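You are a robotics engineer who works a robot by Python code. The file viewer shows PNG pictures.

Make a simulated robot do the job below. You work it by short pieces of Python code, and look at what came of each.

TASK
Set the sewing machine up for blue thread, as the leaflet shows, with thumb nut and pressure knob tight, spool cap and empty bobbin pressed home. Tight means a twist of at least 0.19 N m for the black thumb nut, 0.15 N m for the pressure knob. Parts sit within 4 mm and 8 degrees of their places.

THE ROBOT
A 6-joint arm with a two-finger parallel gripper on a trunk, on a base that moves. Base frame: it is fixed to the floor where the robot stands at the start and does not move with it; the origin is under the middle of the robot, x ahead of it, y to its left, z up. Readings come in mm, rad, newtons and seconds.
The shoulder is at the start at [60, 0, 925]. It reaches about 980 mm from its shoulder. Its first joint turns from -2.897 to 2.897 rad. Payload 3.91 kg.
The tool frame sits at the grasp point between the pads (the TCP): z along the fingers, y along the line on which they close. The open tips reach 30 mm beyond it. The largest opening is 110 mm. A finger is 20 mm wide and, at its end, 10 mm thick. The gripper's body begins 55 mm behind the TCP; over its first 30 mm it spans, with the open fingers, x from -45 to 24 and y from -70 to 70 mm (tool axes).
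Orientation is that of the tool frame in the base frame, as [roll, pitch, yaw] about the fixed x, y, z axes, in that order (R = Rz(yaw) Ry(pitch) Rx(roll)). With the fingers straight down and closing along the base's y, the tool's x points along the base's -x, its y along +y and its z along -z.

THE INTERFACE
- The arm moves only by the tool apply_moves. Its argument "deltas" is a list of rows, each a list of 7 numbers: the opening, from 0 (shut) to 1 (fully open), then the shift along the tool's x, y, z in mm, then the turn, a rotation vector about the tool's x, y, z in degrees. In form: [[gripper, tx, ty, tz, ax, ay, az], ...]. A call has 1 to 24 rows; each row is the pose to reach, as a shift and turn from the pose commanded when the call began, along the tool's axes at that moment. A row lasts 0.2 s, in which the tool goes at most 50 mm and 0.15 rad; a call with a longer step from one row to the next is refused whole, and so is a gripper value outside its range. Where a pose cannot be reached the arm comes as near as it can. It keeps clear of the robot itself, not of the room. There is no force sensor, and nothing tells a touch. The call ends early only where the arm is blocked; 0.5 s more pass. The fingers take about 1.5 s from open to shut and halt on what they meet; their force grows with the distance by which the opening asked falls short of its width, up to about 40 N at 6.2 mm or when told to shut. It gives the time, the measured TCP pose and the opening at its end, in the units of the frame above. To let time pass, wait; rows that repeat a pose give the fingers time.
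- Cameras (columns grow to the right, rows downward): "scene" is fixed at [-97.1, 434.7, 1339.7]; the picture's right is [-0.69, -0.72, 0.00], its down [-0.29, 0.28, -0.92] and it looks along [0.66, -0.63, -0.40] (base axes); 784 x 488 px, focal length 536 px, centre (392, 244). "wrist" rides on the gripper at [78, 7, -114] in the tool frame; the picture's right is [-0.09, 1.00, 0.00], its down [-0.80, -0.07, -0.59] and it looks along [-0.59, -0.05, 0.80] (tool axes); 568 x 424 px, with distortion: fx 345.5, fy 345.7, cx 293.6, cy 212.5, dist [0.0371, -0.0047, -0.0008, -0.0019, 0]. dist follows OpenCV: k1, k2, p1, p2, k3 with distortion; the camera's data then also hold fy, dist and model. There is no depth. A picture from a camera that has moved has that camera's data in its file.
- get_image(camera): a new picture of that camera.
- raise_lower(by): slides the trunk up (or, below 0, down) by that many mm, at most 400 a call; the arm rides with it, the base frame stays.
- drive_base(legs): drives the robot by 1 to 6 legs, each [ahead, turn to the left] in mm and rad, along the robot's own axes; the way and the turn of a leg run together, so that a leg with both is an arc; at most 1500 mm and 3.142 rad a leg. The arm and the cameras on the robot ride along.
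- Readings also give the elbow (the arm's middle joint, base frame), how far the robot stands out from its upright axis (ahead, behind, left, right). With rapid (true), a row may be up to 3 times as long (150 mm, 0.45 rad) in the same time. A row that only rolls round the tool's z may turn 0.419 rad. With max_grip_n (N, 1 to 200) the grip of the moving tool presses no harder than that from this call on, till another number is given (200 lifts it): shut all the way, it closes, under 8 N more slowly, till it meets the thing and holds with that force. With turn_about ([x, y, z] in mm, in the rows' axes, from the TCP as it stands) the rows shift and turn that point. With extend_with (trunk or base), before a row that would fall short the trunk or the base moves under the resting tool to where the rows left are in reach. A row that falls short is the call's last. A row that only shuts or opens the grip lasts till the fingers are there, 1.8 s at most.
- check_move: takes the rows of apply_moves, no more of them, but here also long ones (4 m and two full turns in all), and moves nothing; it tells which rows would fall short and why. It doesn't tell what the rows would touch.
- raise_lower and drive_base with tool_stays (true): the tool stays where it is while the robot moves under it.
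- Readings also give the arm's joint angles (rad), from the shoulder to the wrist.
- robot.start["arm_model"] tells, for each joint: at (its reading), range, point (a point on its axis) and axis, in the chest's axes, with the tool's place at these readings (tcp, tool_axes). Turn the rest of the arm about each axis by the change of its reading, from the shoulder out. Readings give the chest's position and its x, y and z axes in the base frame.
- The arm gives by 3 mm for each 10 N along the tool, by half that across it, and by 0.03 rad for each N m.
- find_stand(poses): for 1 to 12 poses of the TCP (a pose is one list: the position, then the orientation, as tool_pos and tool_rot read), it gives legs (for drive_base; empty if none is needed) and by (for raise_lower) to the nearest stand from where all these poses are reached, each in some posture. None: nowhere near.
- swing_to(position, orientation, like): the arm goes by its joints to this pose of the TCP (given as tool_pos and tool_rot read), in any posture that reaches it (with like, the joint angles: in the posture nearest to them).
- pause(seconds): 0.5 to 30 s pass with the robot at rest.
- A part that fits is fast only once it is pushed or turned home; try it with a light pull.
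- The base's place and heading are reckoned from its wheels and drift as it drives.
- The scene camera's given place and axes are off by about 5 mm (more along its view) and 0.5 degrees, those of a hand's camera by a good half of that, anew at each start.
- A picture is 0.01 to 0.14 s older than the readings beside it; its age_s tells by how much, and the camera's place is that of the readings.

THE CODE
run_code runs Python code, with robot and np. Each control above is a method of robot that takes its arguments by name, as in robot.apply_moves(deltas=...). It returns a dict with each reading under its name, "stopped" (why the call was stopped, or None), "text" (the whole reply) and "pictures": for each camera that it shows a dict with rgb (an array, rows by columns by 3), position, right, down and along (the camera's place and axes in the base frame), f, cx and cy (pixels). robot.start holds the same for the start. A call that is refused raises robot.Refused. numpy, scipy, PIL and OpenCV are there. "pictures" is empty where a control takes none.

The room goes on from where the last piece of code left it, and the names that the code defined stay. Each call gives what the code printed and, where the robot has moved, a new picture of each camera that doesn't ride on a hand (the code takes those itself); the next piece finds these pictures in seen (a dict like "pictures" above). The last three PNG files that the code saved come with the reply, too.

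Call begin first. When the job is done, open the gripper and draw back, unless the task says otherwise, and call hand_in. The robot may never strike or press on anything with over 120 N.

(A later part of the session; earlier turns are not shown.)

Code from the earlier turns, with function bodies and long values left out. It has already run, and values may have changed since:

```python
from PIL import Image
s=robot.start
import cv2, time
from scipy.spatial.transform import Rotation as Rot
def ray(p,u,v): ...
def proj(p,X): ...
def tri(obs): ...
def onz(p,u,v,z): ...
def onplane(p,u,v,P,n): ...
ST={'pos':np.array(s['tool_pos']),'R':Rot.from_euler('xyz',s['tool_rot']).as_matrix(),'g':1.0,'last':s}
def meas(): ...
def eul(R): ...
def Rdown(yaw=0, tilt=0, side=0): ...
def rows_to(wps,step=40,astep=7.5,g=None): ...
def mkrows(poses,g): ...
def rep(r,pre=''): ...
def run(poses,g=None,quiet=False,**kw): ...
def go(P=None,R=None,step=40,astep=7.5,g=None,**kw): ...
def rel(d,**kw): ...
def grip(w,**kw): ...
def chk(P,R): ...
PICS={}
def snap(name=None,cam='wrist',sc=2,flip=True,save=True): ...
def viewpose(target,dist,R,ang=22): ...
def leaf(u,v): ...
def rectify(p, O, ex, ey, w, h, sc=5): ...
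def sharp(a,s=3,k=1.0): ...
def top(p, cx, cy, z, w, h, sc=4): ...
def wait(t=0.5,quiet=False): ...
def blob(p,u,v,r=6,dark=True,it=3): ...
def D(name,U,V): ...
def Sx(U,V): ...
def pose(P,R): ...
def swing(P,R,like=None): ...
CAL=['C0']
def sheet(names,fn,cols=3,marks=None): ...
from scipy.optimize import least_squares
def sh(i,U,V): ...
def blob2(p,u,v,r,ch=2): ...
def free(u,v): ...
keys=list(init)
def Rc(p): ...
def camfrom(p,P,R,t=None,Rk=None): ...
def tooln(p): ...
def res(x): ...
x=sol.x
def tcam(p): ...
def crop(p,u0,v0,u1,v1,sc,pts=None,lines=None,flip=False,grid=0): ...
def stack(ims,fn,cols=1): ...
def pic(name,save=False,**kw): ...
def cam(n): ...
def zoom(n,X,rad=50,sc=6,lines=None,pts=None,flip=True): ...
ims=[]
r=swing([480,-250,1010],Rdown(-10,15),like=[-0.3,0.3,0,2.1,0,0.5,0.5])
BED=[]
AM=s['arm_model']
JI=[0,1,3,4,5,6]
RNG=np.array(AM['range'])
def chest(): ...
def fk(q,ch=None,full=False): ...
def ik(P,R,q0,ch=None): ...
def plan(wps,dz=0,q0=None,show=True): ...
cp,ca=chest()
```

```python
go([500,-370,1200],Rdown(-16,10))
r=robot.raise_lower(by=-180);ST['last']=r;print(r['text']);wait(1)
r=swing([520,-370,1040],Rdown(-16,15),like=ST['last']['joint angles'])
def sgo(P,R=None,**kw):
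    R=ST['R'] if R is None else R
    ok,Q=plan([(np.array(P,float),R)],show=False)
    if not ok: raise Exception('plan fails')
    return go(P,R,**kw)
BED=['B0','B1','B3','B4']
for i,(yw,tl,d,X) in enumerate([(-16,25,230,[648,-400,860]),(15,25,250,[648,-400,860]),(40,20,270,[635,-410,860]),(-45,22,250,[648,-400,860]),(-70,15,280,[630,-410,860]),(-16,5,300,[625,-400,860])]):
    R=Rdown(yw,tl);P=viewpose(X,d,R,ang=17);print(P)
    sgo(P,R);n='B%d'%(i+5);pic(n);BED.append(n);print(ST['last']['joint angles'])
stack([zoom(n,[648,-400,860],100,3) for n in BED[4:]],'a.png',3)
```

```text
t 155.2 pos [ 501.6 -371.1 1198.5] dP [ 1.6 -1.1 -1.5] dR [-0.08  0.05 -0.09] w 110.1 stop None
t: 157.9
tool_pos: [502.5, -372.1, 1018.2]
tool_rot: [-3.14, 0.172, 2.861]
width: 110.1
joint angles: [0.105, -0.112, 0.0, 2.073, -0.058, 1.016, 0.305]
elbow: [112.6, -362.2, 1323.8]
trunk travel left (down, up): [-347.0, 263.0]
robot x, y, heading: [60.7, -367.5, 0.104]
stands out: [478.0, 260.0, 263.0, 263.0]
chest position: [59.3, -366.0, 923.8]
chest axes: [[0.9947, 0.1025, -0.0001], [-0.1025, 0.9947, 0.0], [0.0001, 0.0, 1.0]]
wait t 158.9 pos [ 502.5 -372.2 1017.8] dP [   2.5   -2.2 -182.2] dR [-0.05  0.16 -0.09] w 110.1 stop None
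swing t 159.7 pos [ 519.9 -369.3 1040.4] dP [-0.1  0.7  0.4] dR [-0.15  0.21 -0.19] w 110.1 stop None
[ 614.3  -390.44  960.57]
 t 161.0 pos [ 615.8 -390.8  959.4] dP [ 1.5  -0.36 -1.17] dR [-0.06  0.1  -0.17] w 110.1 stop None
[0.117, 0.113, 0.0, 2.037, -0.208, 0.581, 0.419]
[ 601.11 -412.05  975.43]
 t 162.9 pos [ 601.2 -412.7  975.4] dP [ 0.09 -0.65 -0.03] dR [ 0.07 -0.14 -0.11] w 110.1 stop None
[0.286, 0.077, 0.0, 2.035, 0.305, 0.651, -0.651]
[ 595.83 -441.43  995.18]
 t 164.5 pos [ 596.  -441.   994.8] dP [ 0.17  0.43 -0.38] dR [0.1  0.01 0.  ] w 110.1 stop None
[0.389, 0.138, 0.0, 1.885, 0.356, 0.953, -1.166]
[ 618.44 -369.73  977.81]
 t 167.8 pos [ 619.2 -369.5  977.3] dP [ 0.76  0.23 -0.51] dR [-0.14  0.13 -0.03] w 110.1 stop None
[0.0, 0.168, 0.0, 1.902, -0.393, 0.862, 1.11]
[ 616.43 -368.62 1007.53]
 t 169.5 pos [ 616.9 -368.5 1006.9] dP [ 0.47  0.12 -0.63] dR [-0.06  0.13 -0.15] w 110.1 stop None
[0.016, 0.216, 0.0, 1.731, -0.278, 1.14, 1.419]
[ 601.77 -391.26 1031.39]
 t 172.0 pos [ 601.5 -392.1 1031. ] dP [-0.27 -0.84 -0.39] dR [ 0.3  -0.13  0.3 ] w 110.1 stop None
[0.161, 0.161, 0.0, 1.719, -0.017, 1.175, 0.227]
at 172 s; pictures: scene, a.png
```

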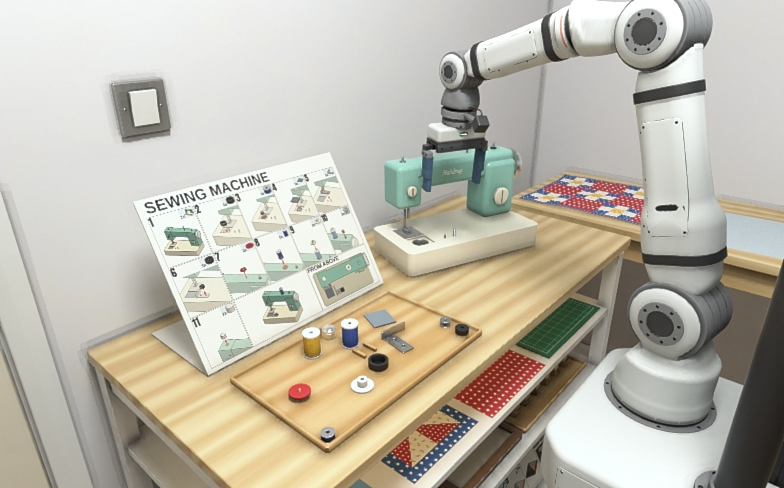

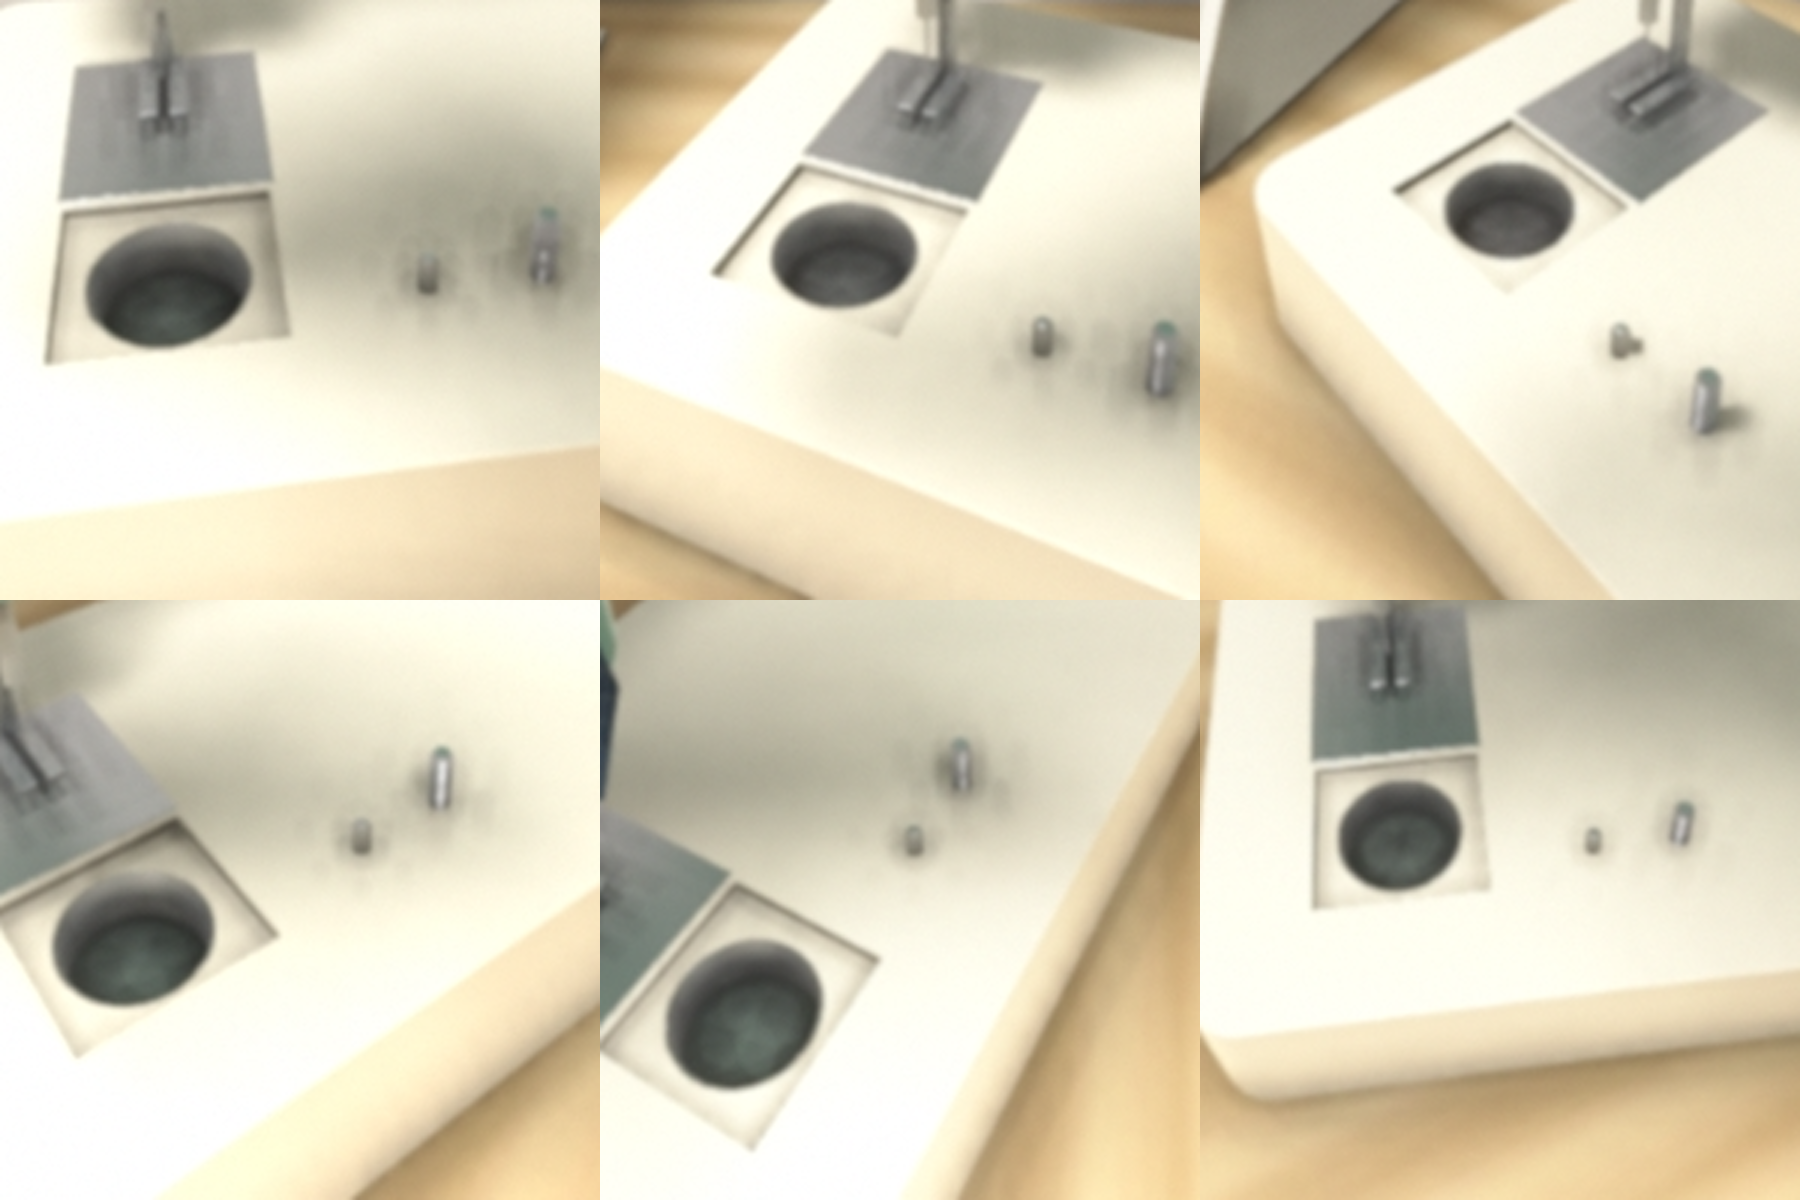

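```python
from scipy.ndimage import map_coordinates, gaussian_filter1d
def lin(p):
    if 'lin' not in p: p['lin']=(p['rgb']/255.)**2.2
    return p['lin']
def circ(c,r,n=40,a0=0,a1=360,R=None):
    a=np.radians(np.linspace(a0,a1,n));L=np.stack([np.cos(a),np.sin(a),0*a],1)*r
    if R is not None:L=L@R.T
    return L+np.array(c,float)
def seg(a,b,n=12,m=0.1):
    t=np.linspace(m,1-m,n)[:,None];return np.array(a,float)*(1-t)+np.array(b,float)*t
def fingermask(uv,w):
    # True where the picture is not covered by the gripper
    c=tcam(PICS['G0']);ok=(uv[:,0]>4)&(uv[:,0]<563)&(uv[:,1]>4)&(uv[:,1]<255-uv[:,0]*0.035-4)
    for s_ in(-1,1):
        pts=[[x_,s_*(w/2+t_),z_] for x_ in(-10.5,10.5) for t_,z_ in[(-0.5,30.5),(11,30.5),(11,8),(-0.5,-55),(24,-55)]]+[[x_,s_*(w/2+16),2] for x_ in (-11,11)]
        h=cv2.convexHull(proj(c,pts).astype('f4'))
        ok&=np.array([cv2.pointPolygonTest(h,(float(u),float(v)),True)<-3 for u,v in uv])
    return ok
def edges(p,c,L,k=4,sign=0,thr=0.015,chw=(0.33,0.33,0.33),mask=True):
    uv=proj(c,L);T=np.gradient(uv,axis=0);T/=np.linalg.norm(T,axis=1)[:,None]+1e-9
    N=np.stack([T[:,1],-T[:,0]],1)
    g=lin(p)@np.array(chw);ts=np.arange(-k-2,k+2.01,0.25)
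    ok=fingermask(uv,p.get('w',110)) if mask else np.ones(len(uv),bool)
    out=[]
    for i in np.where(ok)[0]:
        pr=0
        for o in(-1,0,1):
            q=uv[i]+ts[:,None]*N[i]+o*T[i];pr=pr+map_coordinates(g,[q[:,1],q[:,0]],order=1,mode='nearest')/3
        d=gaussian_filter1d(pr,3,order=1)*4
        d=np.abs(d) if sign==0 else d*sign
        dd=d[8:-8];j=np.argmax(dd)
        if dd[j]<thr or j==0 or j==len(dd)-1:continue
        j+=8;t=ts[j]+0.25*0.5*(d[j-1]-d[j+1])/(d[j-1]-2*d[j]+d[j+1]-1e-12)
        out.append((i,uv[i]+t*N[i],N[i]))
    return out
def pert(c,d):
    q=dict(c);q['position']=c['position']+d[:3];M=Rot.from_rotvec(np.radians(d[3:])).as_matrix()
    for k in('right','down','along'):q[k]=M@c[k]
    return q
def fit(model,x0,names,ks=(6,3,2),sp=0.55,sr=0.08,prior=None,cams=None,verbose=True):
    # model(x,cam)-> list of (points,opts)
    x=np.array(x0,float);nx=len(x);free_=sp>0;dv=np.zeros((len(names),6));cams=cams or [cam(n) for n in names]
    for k in ks:
        E=[]
        for i,n in enumerate(names):
            c=pert(cams[i],dv[i])
            for j,(L,o) in enumerate(model(x,cams[i])):
                o=dict(o);o['k']=min(k,o.get('k',99));ed=edges(PICS[n],c,L,**o)
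                if ed:E.append((i,j,np.array([a[0] for a in ed]),np.array([a[1] for a in ed]),np.array([a[2] for a in ed])))
        def rs(z):
            xx=z[:nx];d=z[nx:].reshape(-1,6) if free_ else dv;out=[];cs=[pert(cams[i],d[i]) for i in range(len(names))];ms=[model(xx,c) for c in cams]
            for i,j,idx,uv,N in E: out.append(((proj(cs[i],ms[i][j][0][idx])-uv)*N).sum(1)/0.5)
            if free_: out+= [(d[:,:3]/sp).ravel(),(d[:,3:]/sr).ravel()]
            if prior is not None: out.append((xx-np.array(x0))/np.array(prior))
            return np.concatenate(out)
        so=least_squares(rs,np.r_[x,dv.ravel()] if free_ else x,loss='soft_l1',max_nfev=15)
        x=so.x[:nx]
        if free_:dv=so.x[nx:].reshape(-1,6)
    ne=sum(len(e_[2]) for e_ in E);r_=rs(so.x)[:ne]*0.5
    sd=np.sqrt(np.abs(np.diag(np.linalg.pinv(so.jac.T@so.jac))))[:nx]
    if verbose: print('fit',x,'sd',sd,'n',ne,'med',np.median(np.abs(r_)).round(2),'rms',r_.std().round(2))
    return x,[pert(cams[i],dv[i]) for i in range(len(names))],dv
def zp(n,X,U,V,rad,sc,off=(0,0)):
    c=cam(n);u,v=proj(c,X)[0];u0=int(np.clip(u-rad,0,568-2*rad));v0=int(np.clip(v-rad,0,424-2*rad))
    U-=off[0];V-=off[1];W=2*rad*sc
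    return (c,u0+(W-1-U+0.5)/sc-0.5,v0+(W-1-V+0.5)/sc-0.5)
XB=[648,-400,860]
def b(i,U,V): k=i-5;return zp('B%d'%i,XB,U,V,100,3,(600*(k%3),600*(k//3)))
for nm,o in [('plate FL',[b(5,59,200),b(6,803,155),b(7,1517,110),b(10,1312,762)]),('plate FR',[b(5,274,182),b(6,978,203),b(7,1641,202),b(8,175,808),b(9,731,873),b(10,1479,745)]),('plate BR',[b(5,255,53),b(6,1044,83),b(7,1769,110),b(8,79,692)]),
 ('rec FL',[b(5,44,365),b(6,711,274),b(7,1392,190),b(8,76,1058),b(9,752,1153),b(10,1312,910)]),('rec FR',[b(5,291,336),b(6,897,337),b(8,279,937),b(9,880,959),b(10,1491,888)]),
 ('well',[b(5,168,284),b(6,844,254),b(7,1509,210),b(8,133,938),b(9,744,1014),b(10,1400,835)]),
 ('pin top',[b(5,428,257),b(6,1043,321),b(7,1620,328),b(8,361,823),b(9,913,830),b(10,1594,832)]),('pin base',[b(5,428,288),b(6,1042,351),b(7,1619,353),b(8,362,849),b(9,914,850),b(10,1593,849)]),
 ('stud top',[b(5,548,215),b(6,1165,330),b(7,1709,377),b(8,442,754),b(9,960,746),b(10,1686,808)]),('stud base',[b(5,542,277),b(6,1159,390),b(7,1703,426),b(8,440,803),b(9,962,786),b(10,1679,840)])]:
    print(nm,tri(o))
```

```text
plate FL (array([ 713.23, -361.44,  857.67]), [1.0, 0.8, 0.3, 0.3])
plate FR (array([ 700.07, -413.37,  857.54]), [0.2, 0.5, 0.2, 1.0, 0.9, 0.2])
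plate BR (array([ 757.66, -427.98,  857.94]), [0.2, 0.3, 0.1, 0.4])
rec FL (array([ 664.64, -350.37,  857.43]), [0.6, 0.4, 0.6, 1.3, 0.5, 0.4])
rec FR (array([ 652.31, -399.94,  857.59]), [0.5, 0.8, 0.9, 0.5, 0.4])
well (array([ 681.31, -380.57,  852.34]), [0.7, 0.5, 0.7, 0.8, 0.6, 0.3])
pin top (array([ 653.57, -432.78,  866.68]), [0.4, 0.6, 0.9, 0.9, 0.7, 0.3])
pin base (array([ 653.39, -432.93,  857.56]), [0.5, 0.7, 0.8, 0.7, 0.8, 0.2])
stud top (array([ 647.2 , -458.08,  875.14]), [0.6, 0.8, 0.7, 0.7, 0.3, 0.5])
stud base (array([ 646.87, -458.16,  857.71]), [0.3, 0.7, 0.6, 0.7, 0.3, 0.1])
at 172 s; pictures: none, as the robot has not moved
```

```python
def MF(yaw):
    a=np.radians(yaw);return np.array([np.cos(a),np.sin(a),0]),np.array([np.sin(a),-np.cos(a),0]) # back, right
Z=np.array([0,0,1.])
def bedmodel(x,c):
    cx,cy,zb,yaw,zw,rw,pf,pb,ph,rb,rh=x
    f,r_=MF(yaw);O=np.array([cx,cy,zb]);P=lambda a,b_,z=0:O+f*a+r_*b_+Z*z
    out=[(circ([cx,cy,zw],rw,40),{}),(seg(P(pf,-ph),P(pb,-ph)),{}),(seg(P(pf,ph),P(pb,ph)),{}),(seg(P(pf,-ph),P(pf,ph)),{'k':2}),(seg(P(pb,-ph),P(pb,-10),5),{}),(seg(P(pb,10),P(pb,ph),5),{})]
    return out
xb,cs,dv=fit(bedmodel,[681.3,-380.5,857.6,-14.2,853,19.5,26.5,86,27,24,25.5],BED,ks=(4,2,2),prior=[5,5,5,3,5,5,5,5,5,1,1])
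print(dv)
for n,c in zip(BED,cs):PICS[n]['cam2']=c
f_,r_=MF(xb[3]);WELL=np.array([xb[0],xb[1],xb[2]])
def M(a,b_,z=0): return WELL+f_*a+r_*b_+Z*z
def toM(X): d=np.array(X)-WELL;return np.array([d@f_,d@r_,d[2]])
for X in [[664.64,-350.37,857.43],[652.31,-399.94,857.59],[653.5,-432.85,857.56],[647,-458.1,857.7]]:print(toM(X))
def rect(a0,a1,b0,b1,z): return np.array([M(a0,b0,z),M(a0,b1,z),M(a1,b1,z),M(a1,b0,z),M(a0,b0,z)])
ims=[zoom(PICS[n]['cam2'],WELL,55,6,lines=[circ([xb[0],xb[1],xb[4]],xb[5]),rect(-23.5,23.5,-25.5,25.5,0),rect(-23.5,23.5,-25.5,25.5,xb[4]-xb[2]),circ([xb[0],xb[1],xb[4]-16],xb[5])]) for n in ['B5','B7','B9','B10']]
stack(ims,'a.png',2)
```

```text
fit [ 680.67 -380.77  858.57  -14.23  854.17   19.06   26.14   86.06   27.01   24.     25.5 ] sd [0.53 0.26 0.64 0.05 0.63 0.06 0.16 0.31 0.08 1.   1.  ] n 804 med 0.1 rms 0.21
[[-1.12 -0.56  0.04 -0.06  0.03 -0.01]
 [-0.59  0.29 -0.04 -0.03 -0.01  0.02]
 [ 0.39  0.47 -0.05  0.02 -0.02  0.05]
 [ 0.4  -0.04  0.15 -0.03 -0.06  0.01]
 [ 0.11 -0.13 -0.23 -0.03  0.03  0.01]
 [ 0.35 -0.12  0.1  -0.03 -0.03 -0.01]
 [ 0.22  0.25  0.25  0.02 -0.05  0.01]
 [-0.54 -0.31  0.08 -0.03  0.02 -0.02]
 [-0.    0.19 -0.2   0.02  0.01 -0.07]
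 [ 0.04 -0.07 -0.13 -0.01  0.01 -0.03]]
[-23.02 -25.53  -1.14]
[-22.78  25.55  -0.98]
[-13.54  57.16  -1.01]
[-13.64  83.23  -0.87]
at 172 s; pictures: a.png
```

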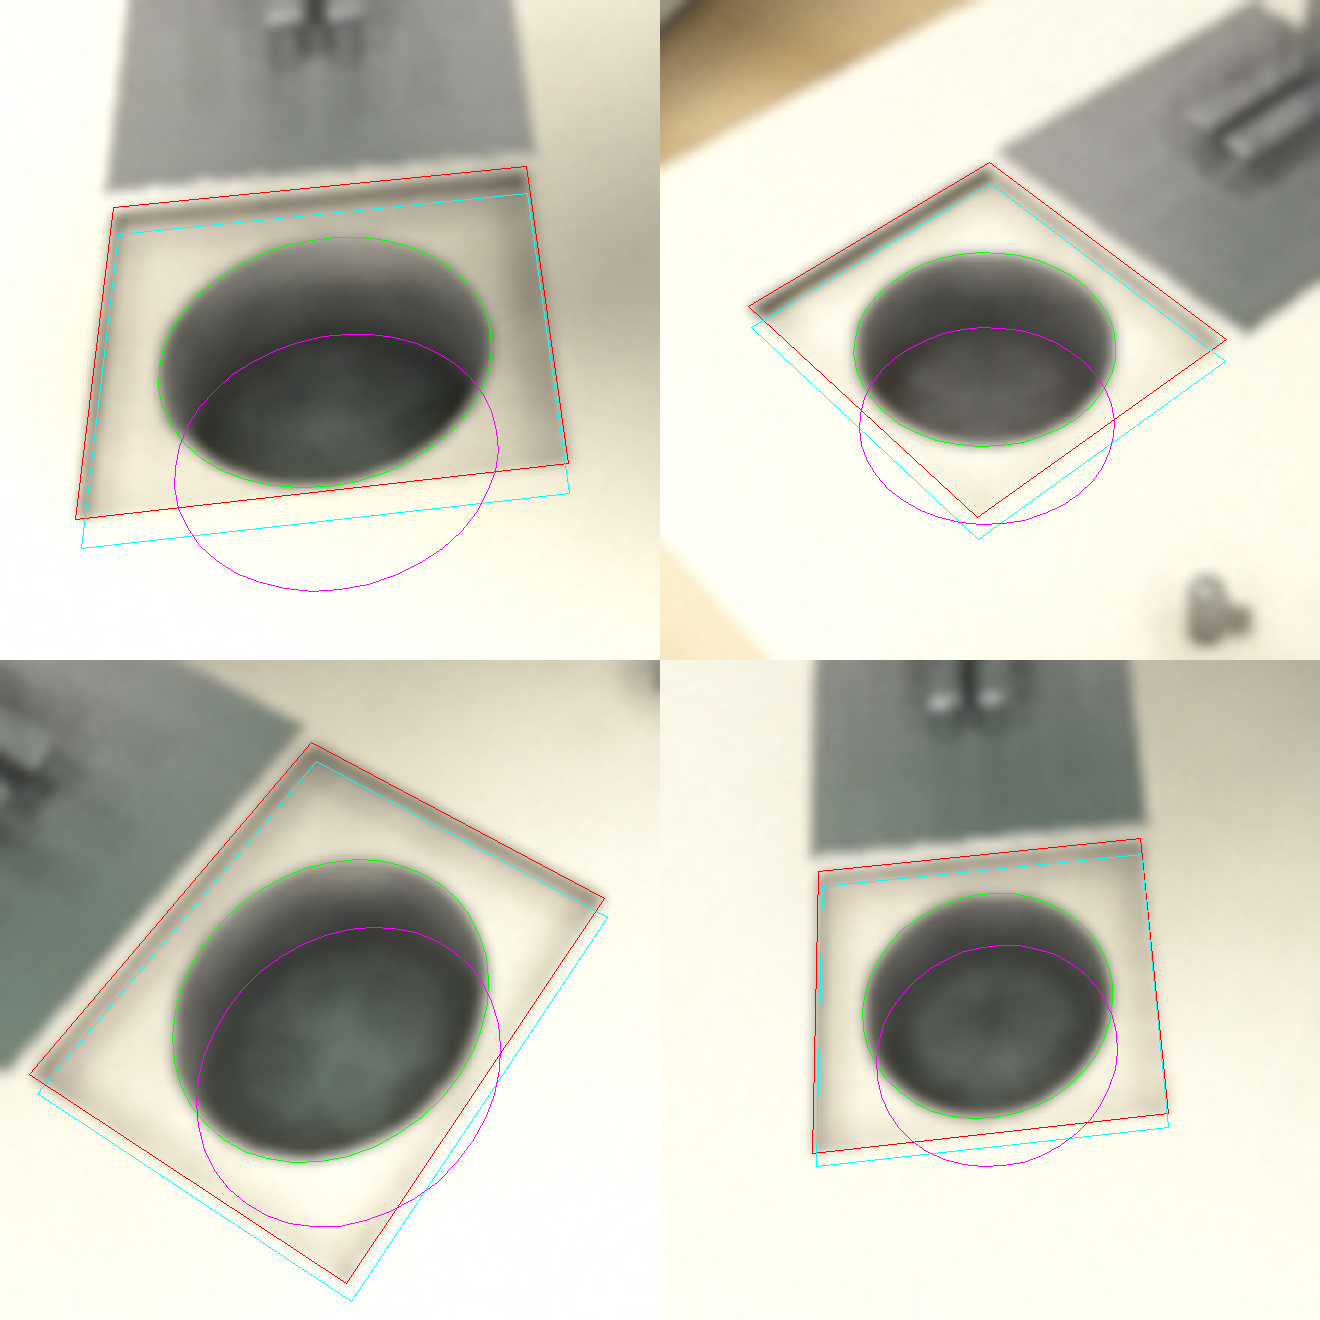

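```python
TOP=[]
vs=[(-14,45,290,M(50,20,110)),(25,40,290,M(50,20,110)),(-50,40,300,M(50,20,120))]
for i,(yw,tl,d,X) in enumerate(vs):
    R=Rdown(yw,tl);P=viewpose(X,d,R,ang=19);print(P,toM(P))
    sgo(P,R);n='H%d'%i;pic(n,save=True);TOP.append(n)
```

```text
[ 603.46 -380.59 1070.24] [-74.89  18.8  211.67]
 t 174.1 pos [ 605.2 -379.7 1069.8] dP [ 1.74  0.89 -0.44] dR [-0.15  0.18 -0.03] w 110.1 stop None
[ 618.78 -459.74 1080.74] [-40.58  91.76 222.17]
 t 176.2 pos [ 618.4 -460.6 1082.7] dP [-0.38 -0.86  1.96] dR [-0.03 -0.    0.16] w 110.1 stop None
[ 645.97 -316.08 1095.89] [-49.54 -54.18 237.32]
 t 179.1 pos [ 644.7 -316.4 1095.9] dP [-1.27 -0.32  0.01] dR [-0.33 -0.13 -0.26] w 110.1 stop None
at 180 s; pictures: scene, H0.png, H1.png, H2.png
```

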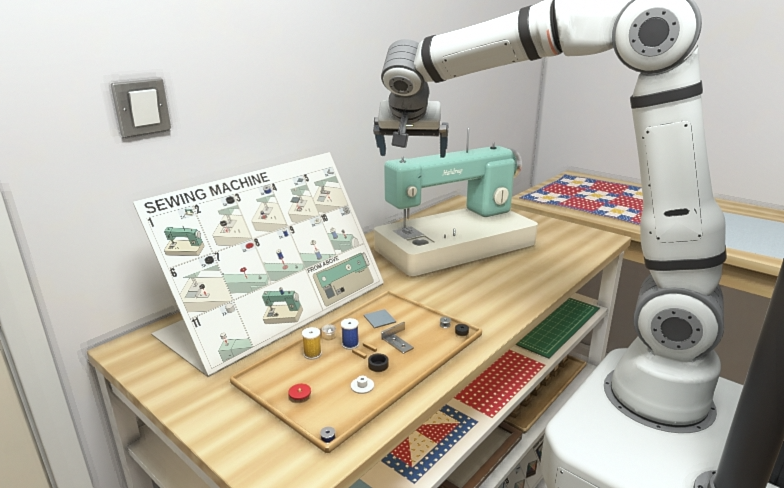

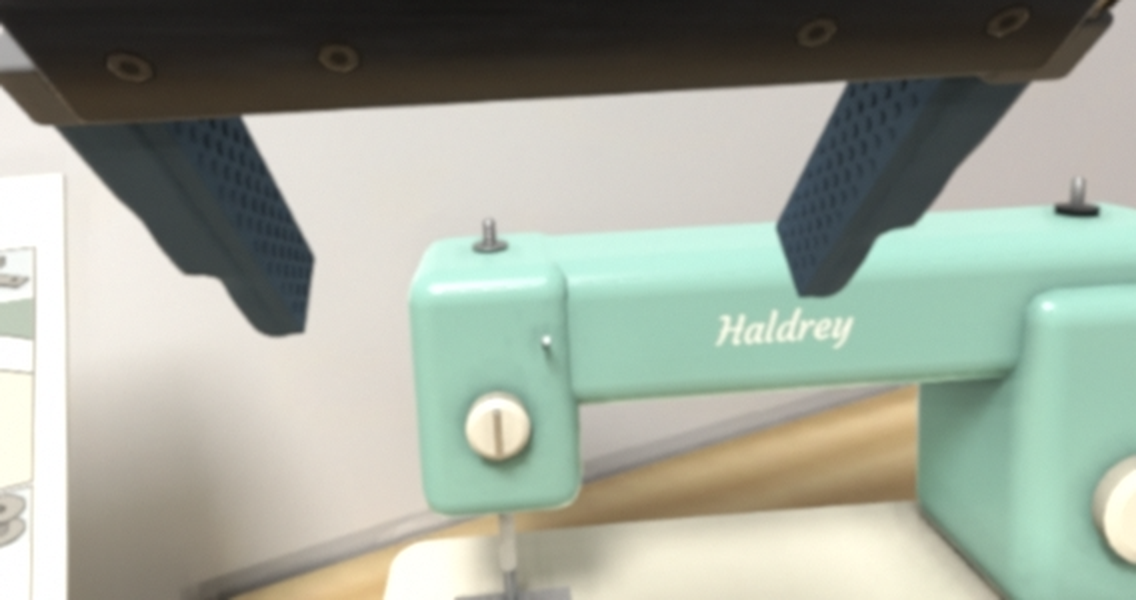

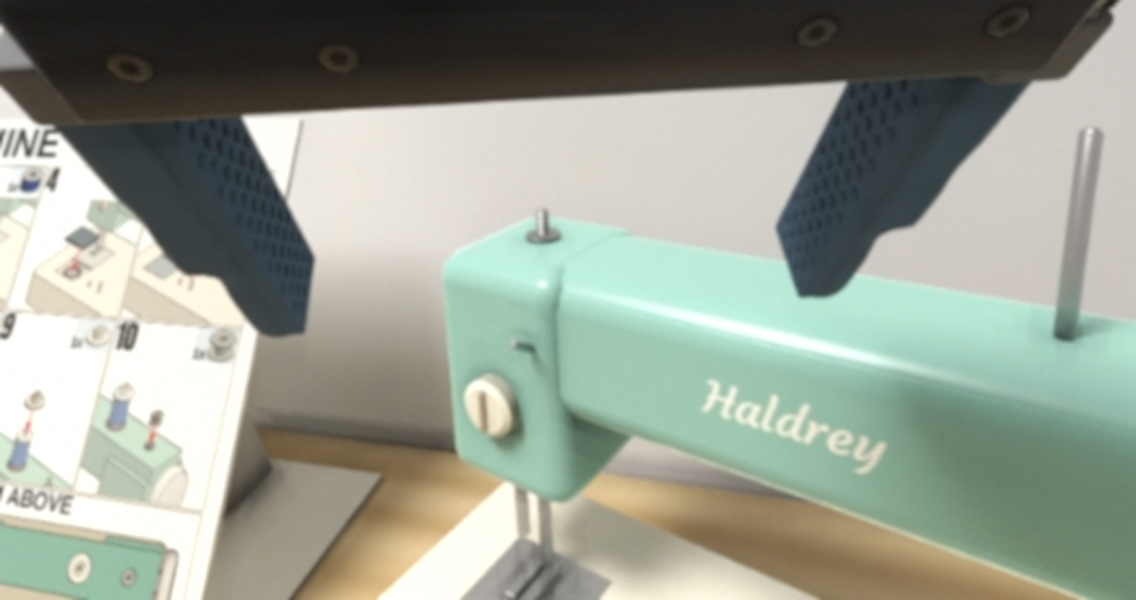

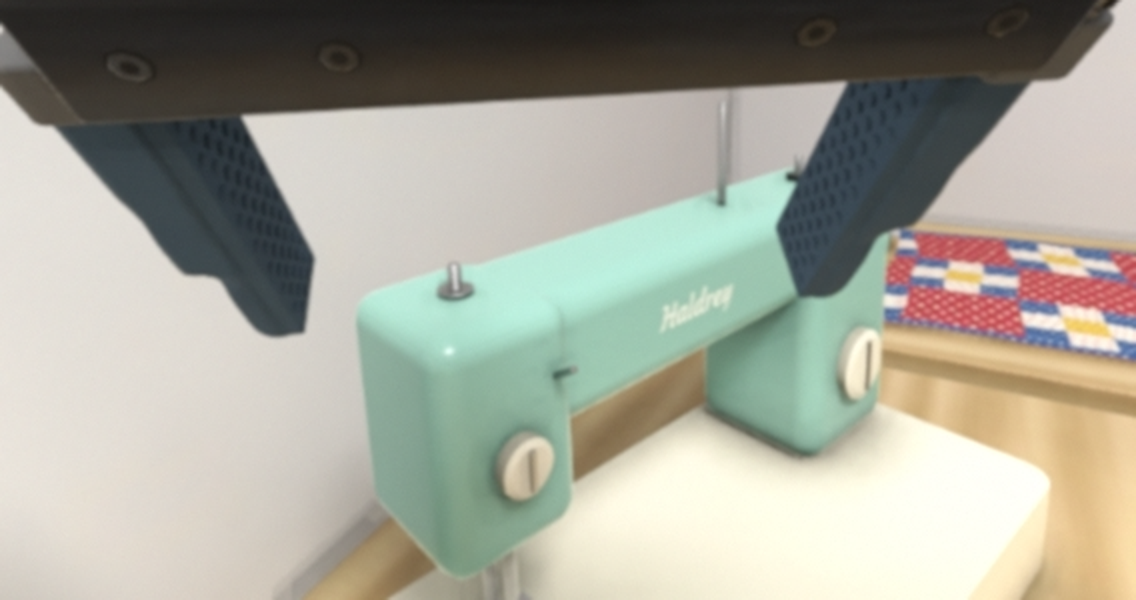

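```python
def D(name,U,V): return (PICS[name].get('cam',PICS[name]),(1135-U)/2-0.25,(599-V)/2-0.25)
for nm,o in [('knob stud top',[D('H0',489,221),D('H1',542,212),D('H2',454,266)]),('knob base',[D('H0',490,245),D('H1',543,235),D('H2',456,289)]),
('dial',[D('H0',498,433),D('H1',482,412),D('H2',533,471)]),('lever tip',[D('H0',547,346),D('H1',514,345),D('H2',575,371)]),('lever root',[D('H1',533,347),D('H2',556,375)]),
('H',[D('H0',722,330),D('H1',708,397),D('H2',665,320)]),('y',[D('H0',845,328),D('H1',875,455),D('H2',729,295)]),('spool base',[D('H1',1066,334),D('H2',721,203)]),('wind',[D('H0',1077,179),D('H2',797,157)])]:
    X,e_=tri(o);print(nm,X,toM(X),e_)
def boxl(a0,a1,b0,b1,z0,z1):
    return np.array([M(a0,b0,z0),M(a0,b1,z0),M(a0,b1,z1),M(a0,b0,z1),M(a0,b0,z0),M(a1,b0,z0),M(a1,b1,z0),M(a1,b1,z1),M(a1,b0,z1),M(a1,b0,z0),M(a1,b0,z1),M(a0,b0,z1),M(a0,b1,z1),M(a1,b1,z1),M(a1,b1,z0),M(a0,b1,z0)])
BOX={'head':(44,120,-33,33,60,167),'arm':(48,116,33,300,110,167),'col':(38,126,210,300,0,150)}
ims=[crop(cam(n),0,0,568,260,2,lines=[proj(cam(n),boxl(*b_)) for b_ in BOX.values()]).rotate(180) for n in TOP]
stack(ims,'a.png')
sgo([500,-200,1000],Rdown(-44,0));wait();g1=snap('SG1',cam='scene',save=False);g1['tool']=meas()
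sgo([500,-200,1000],Rdown(46,0));wait();g2=snap('SG2',cam='scene',save=False);g2['tool']=meas()
def tbox(P,R,x0,x1,y0,y1,z0,z1):
    L=np.array([[x0,y0,z0],[x1,y0,z0],[x1,y1,z0],[x0,y1,z0],[x0,y0,z0],[x0,y0,z1],[x1,y0,z1],[x1,y0,z0],[x1,y0,z1],[x1,y1,z1],[x1,y1,z0],[x1,y1,z1],[x0,y1,z1],[x0,y1,z0],[x0,y1,z1],[x0,y0,z1]],float)
    return L@R.T+P
ims=[]
for g in (g1,g2):
    P,R=g['tool'];ims.append(zoom(g,P+[0,0,90],100,4,lines=[tbox(P,R,-45,24,-70,70,-85,-55),tbox(P,R,-10,10,-65,65,-55,30),tbox(P,R,-45,45,-45,45,-205,-85)],flip=False))
stack(ims,'b.png',2)
```

```text
knob stud top [ 760.23 -400.65 1035.44] [ 82.    -0.28 176.87] [0.2, 1.2, 1.3]
knob base [ 760.18 -400.55 1025.08] [ 81.92  -0.37 166.52] [0.4, 1.2, 1.0]
dial [ 714.97 -388.85  964.59] [ 35.22  -0.6  106.02] [0.3, 1.0, 0.8]
lever tip [ 707.32 -408.04  999.2 ] [ 32.53  19.88 140.63] [1.7, 2.6, 1.1]
lever root [ 718.52 -410.98  993.73] [ 44.11  19.98 135.16] [1.8, 1.8]
H [ 704.71 -479.26  992.98] [ 47.51  89.56 134.41] [0.6, 1.5, 1.4]
y [ 693.46 -528.06  989.89] [ 48.59 139.62 131.32] [1.1, 1.9, 1.5]
spool base [ 717.13 -576.46 1023.47] [ 83.44 180.72 164.9 ] [1.9, 0.9]
wind [ 696.74 -650.22 1037.44] [ 81.8  257.24 178.87] [0.8, 0.5]
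 t 181.2 pos [ 501.1 -199.2 1000.5] dP [1.1 0.8 0.5] dR [-0.43 -0.15  0.02] w 110.1 stop None
wait t 181.7 pos [ 500.5 -198.9  999.3] dP [ 0.5  1.1 -0.7] dR [-0.11  0.02 -0.04] w 110.1 stop None
 t 184.5 pos [ 500.8 -199.7 1000.4] dP [0.8 0.3 0.4] dR [-0.06 -0.07  0.04] w 110.1 stop None
wait t 185.0 pos [ 499.1 -199.8  999.9] dP [-0.9  0.2 -0.1] dR [ 0.06 -0.02 -0.01] w 110.1 stop None
at 185 s; pictures: scene, a.png, b.png
```

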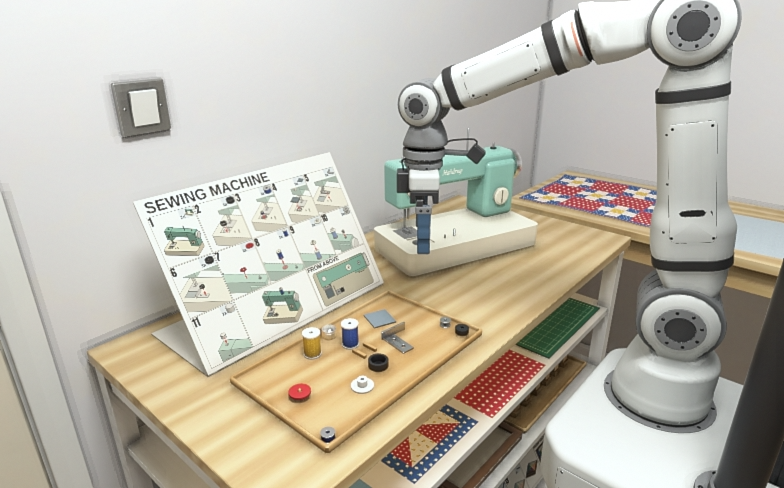

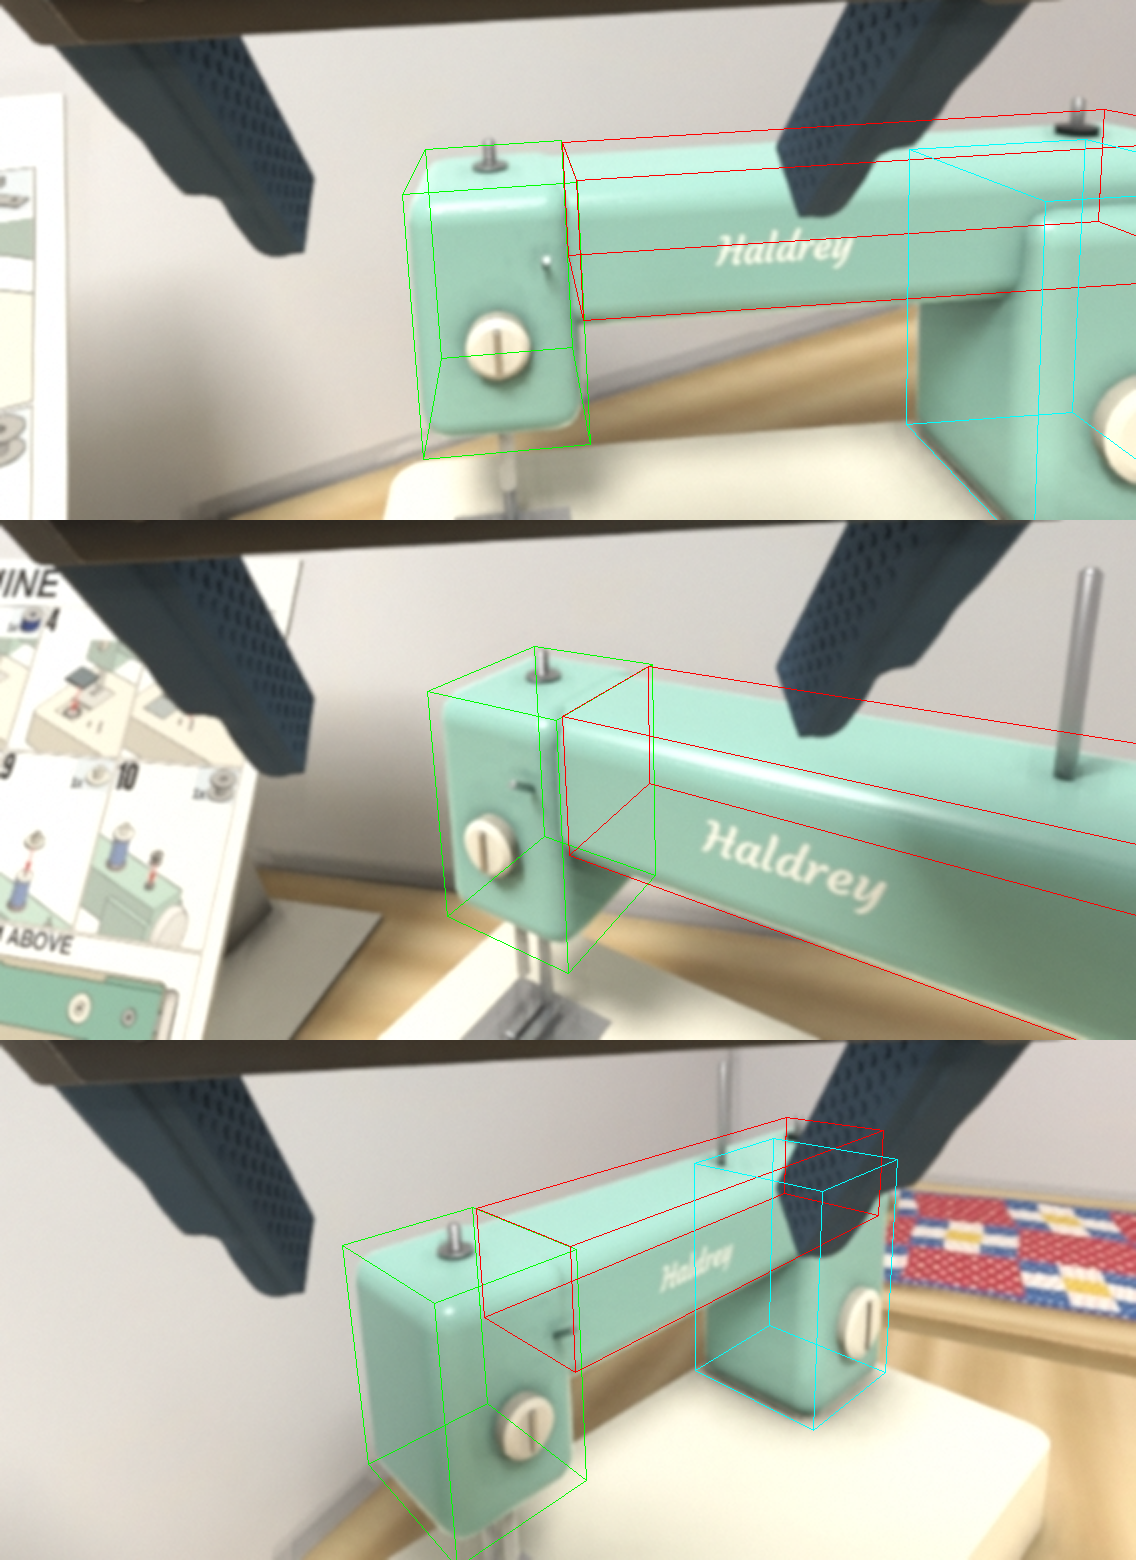

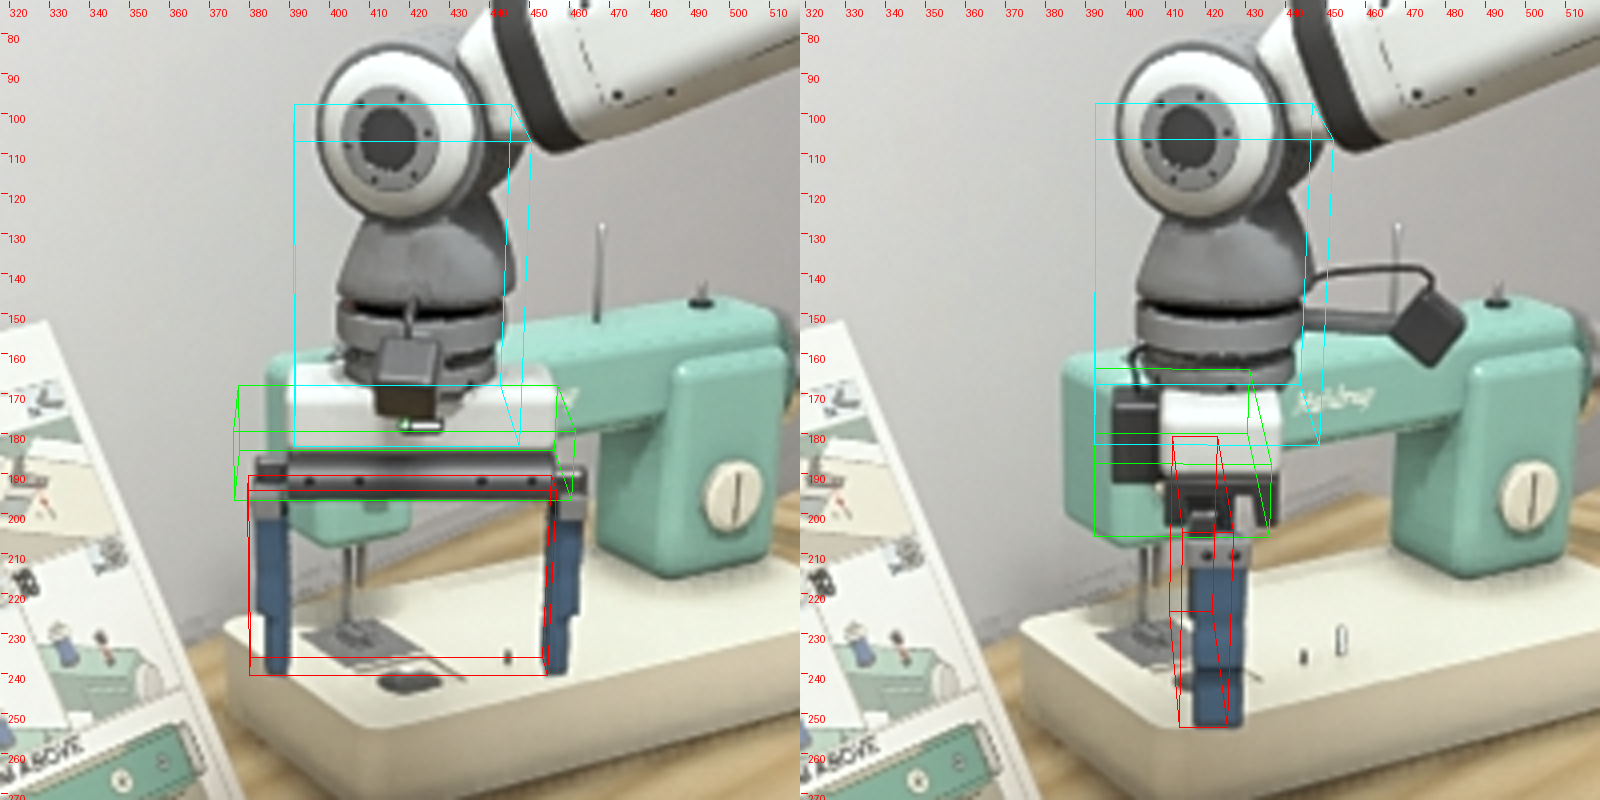

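```python
def az(c,X): d=c['position']-np.array(X);return np.degrees(np.arctan2(d[1],d[0]))
def cylmodel(x,c):
    cx,cy,zt,ro,ri,zb=x;a=az(c,[cx,cy,zt])
    return [(circ([cx,cy,zt],ro,24,a+100,a+260),{}),(circ([cx,cy,zb],ro,24,a-60,a+60),{}),(circ([cx,cy,zt],ri,24,a-70,a+70),{'thr':0.003,'k':3})]
X,_=tri([sh(1,314,42),sh(3,1397,94),sh(10,325,885),sh(13,299,1181)]);print(X)
nm=[n for n in CAL if n!='C0']+['D0']
xc,cs,_=fit(cylmodel,[446,-45,823,18,13,806],nm,ks=(8,4,2),sp=0.2,sr=0.03)
ims=[zoom(c,xc[:3],40,6,lines=[circ(xc[:3],xc[3]),circ(xc[:3],xc[4]),circ([xc[0],xc[1],xc[5]],xc[3]),circ([xc[0],xc[1],xc[5]+3],xc[4])]) for c in (cs[0],cs[5],cs[12],cs[-1])]
stack(ims,'a.png',2)
```

```text
[446.67 -46.29 806.68]
fit [447.75 -46.43 819.37  16.97  12.86 806.25] sd [0.08 0.07 0.19 0.03 0.03 0.19] n 1018 med 0.12 rms 0.27
at 185 s; pictures: a.png
```

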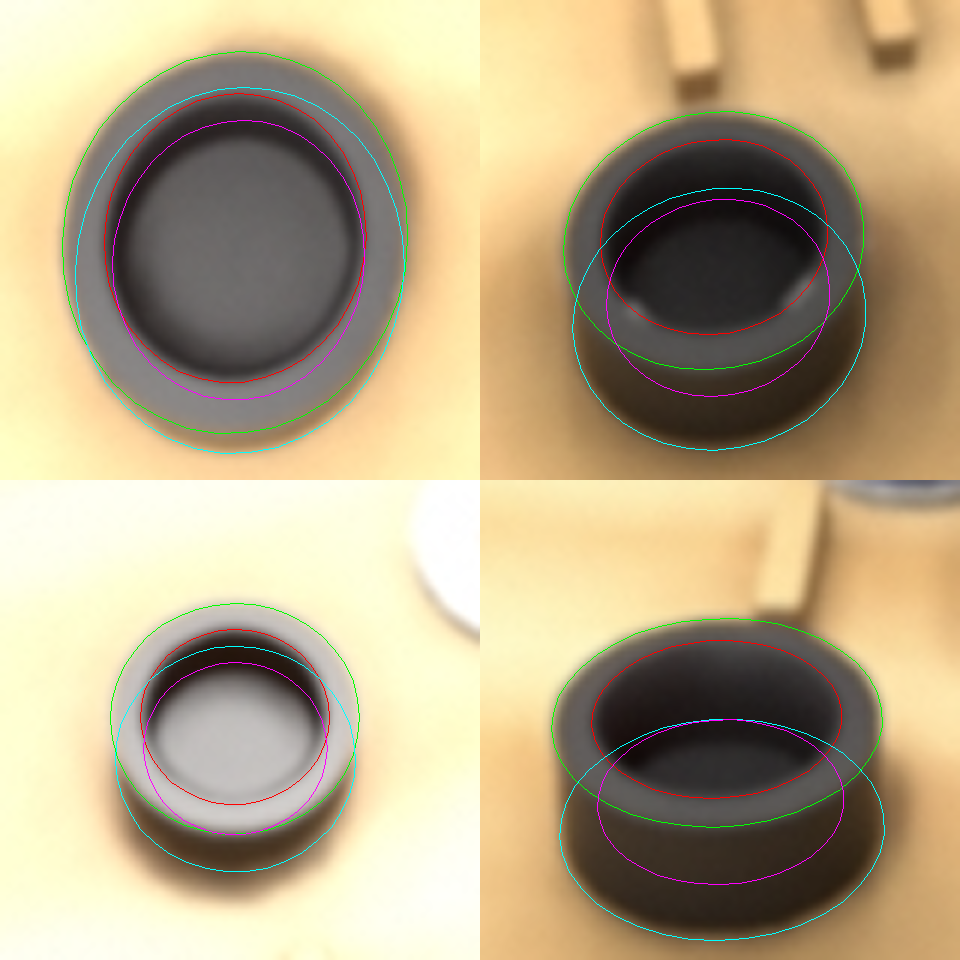

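```python
def at(X,R,t): return np.array(X,float)-R@np.array(t,float)
R=Rdown(-14.2,0)
sgo([415,-150,920],R);grip(0)
sgo(at([415,-150,815],R,[0,0,30]),step=25)
for z in [811,809,808,807,806,805,804,803.5]:
    go(at([415,-150,z],R,[0,0,30]),quiet=True);p=pic('tmp')
    zm=p['tool'][0][2]-30;print(z,round(zm,2),round(zm-z,2),(fk(p['q'])[0][2]-30).round(2),p['tool'][0][:2])
    if zm-z>2.5:break
rel([0,0,40])
```

```text
t 187.3 pos [ 415.  -149.8  919.8] dP [ 0.   0.2 -0.2] dR [-0.12  0.15 -0.1 ] w 110.1 stop None
 t 189.0 pos [ 415.3 -149.5  919.6] dP [ 0.3  0.5 -0.4] dR [-0.17  0.16 -0.1 ] w 0.0 stop None
 t 190.1 pos [ 413.4 -152.7  846.1] dP [-1.6 -2.7  1.1] dR [-0.17  0.16 -0.1 ] w 0.0 stop None
811 811.12 0.12 810.55 [ 415.26 -151.09]
809 809.52 0.52 809.21 [ 415.15 -151.68]
808 807.95 -0.05 808.48 [ 414.33 -150.42]
807 806.75 -0.25 806.52 [ 414.13 -150.06]
806 806.75 0.75 806.52 [ 414.18 -150.01]
805 805.62 0.62 805.64 [ 413.79 -149.54]
804 804.81 0.81 804.95 [ 414.21 -150.03]
803.5 804.31 0.81 805.05 [ 413.95 -149.48]
 t 198.3 pos [ 416.7 -148.7  873.5] dP [1.7 1.3 0. ] dR [-0.09  0.02 -0.22] w 0.0 stop None
at 198 s; pictures: scene
```

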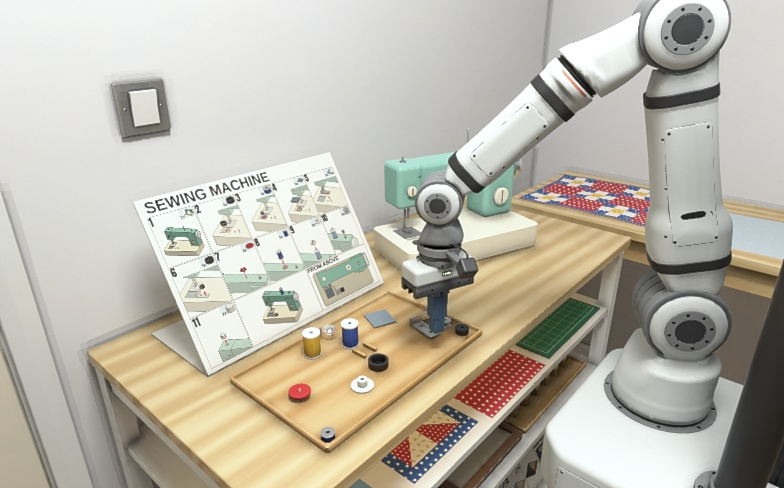

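```python
sgo(at([415,-150,812],R,[0,0,30]),step=20)
prev=None
for z in [807,805,804,803,802,801,800]:
    go(at([415,-150,z],R,[0,0,30]),quiet=True);p=pic('tch%d'%z)
    zm=p['tool'][0][2]-30;print(z,round(zm,2),round(zm-z,2),(fk(p['q'])[0][2]-30).round(2),p['tool'][0][:2],p['q'])
    if zm-z>3.5:break
rel([0,0,50])
Image.fromarray(p['rgb']).save('a.png')
```

```text
t 199.1 pos [ 415.3 -150.   842.1] dP [0.3 0.  0.1] dR [-0.14  0.04 -0.22] w 0.0 stop None
807 807.81 0.81 807.78 [ 415.84 -148.79] [-0.518, 0.175, 0.0, 2.304, -0.003, 0.665, 0.874]
805 805.83 0.83 805.46 [ 415.58 -149.22] [-0.52, 0.18, 0.0, 2.306, -0.003, 0.658, 0.874]
804 804.87 0.87 804.77 [ 415.99 -148.64] [-0.518, 0.182, 0.0, 2.306, -0.003, 0.656, 0.874]
803 805.26 2.26 805.28 [ 416.07 -149.28] [-0.518, 0.18, 0.0, 2.307, -0.002, 0.653, 0.871]
802 805.26 3.26 804.59 [ 416.07 -149.28] [-0.518, 0.182, 0.0, 2.307, 0.0, 0.653, 0.871]
801 805.26 4.26 804.65 [ 416.07 -149.33] [-0.518, 0.182, 0.0, 2.307, 0.0, 0.653, 0.871]
 t 205.6 pos [ 415.8 -150.4  882. ] dP [ 0.8 -0.4  1. ] dR [-0.14  0.04 -0.22] w 0.0 stop None
at 206 s; pictures: scene, a.png
```

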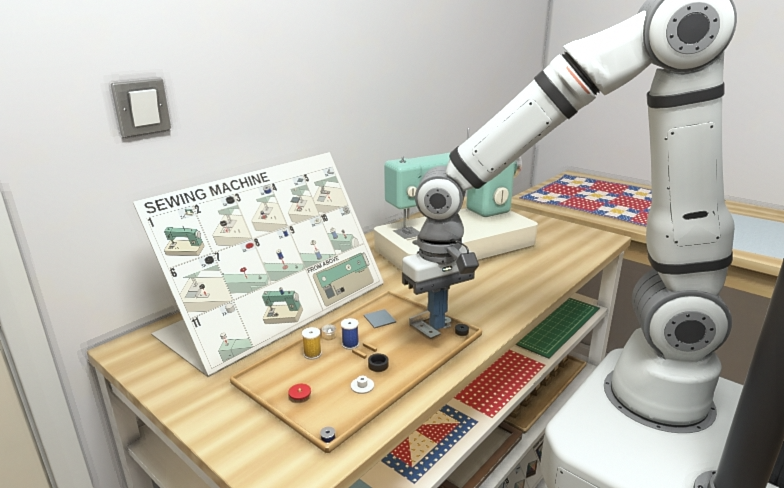

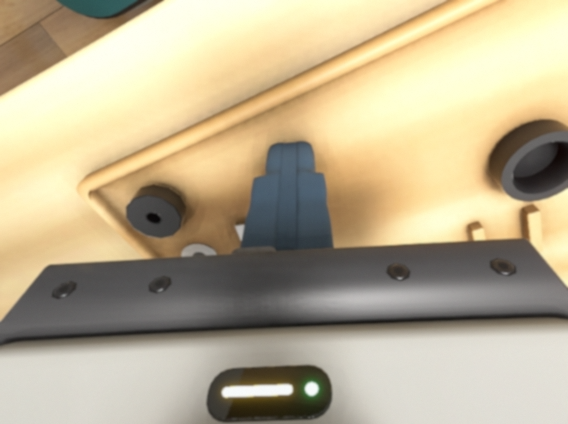

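```python
TIP=29.3;FLOOR=805.8
RB=Rdown(-14.2,14)
CASE=xc[:3].copy()
grip(52,max_grip_n=15)
tC=np.array([5,0,TIP-4.5])
sgo(at(CASE+[0,0,45],RB,tC),RB)
def locate(name,model,x0,**kw):
    x_,cs,_=fit(model,x0,[name],sp=0,**kw);return x_
casem=lambda x,c: cylmodel([x[0],x[1],xc[2],xc[3],xc[4],xc[5]],c)
p=pic('p1');xy=locate('p1',casem,CASE[:2],ks=(8,4,2))
sgo(at(np.r_[xy,CASE[2]+12],RB,tC),step=20)
p=pic('p2');xy2=locate('p2',casem,xy,ks=(8,4,2))
def intool(p,X): P,R=p['tool'];return R.T@(np.array(X)-P)
print(intool(p,np.r_[xy2,CASE[2]]+[0,0,12]),tC)
stack([zoom(n,np.r_[v,CASE[2]],80,4,lines=[circ(np.r_[v,CASE[2]],17)]) for n,v in(('p1',xy),('p2',xy2))],'a.png',2)
```

```text
t 206.5 pos [ 415.7 -150.4  882. ] dP [ 0.7 -0.4  1. ] dR [-0.14  0.04 -0.22] w 51.7 stop None
 t 207.6 pos [446.8 -47.8 887.9] dP [ 0.16 -1.66 -1.74] dR [ 0.09 -0.   -0.31] w 51.7 stop None
fit [448.48 -46.94] sd [0.05 0.05] n 72 med 0.08 rms 0.21
 t 208.8 pos [448.8 -48.5 854.7] dP [ 1.44 -1.84 -1.94] dR [ 0.12  0.11 -0.25] w 51.7 stop None
fit [448.21 -46.71] sd [0.05 0.05] n 65 med 0.11 rms 0.28
[ 6.46  1.16 22.79] [ 5.   0.  24.8]
at 209 s; pictures: scene, a.png
```

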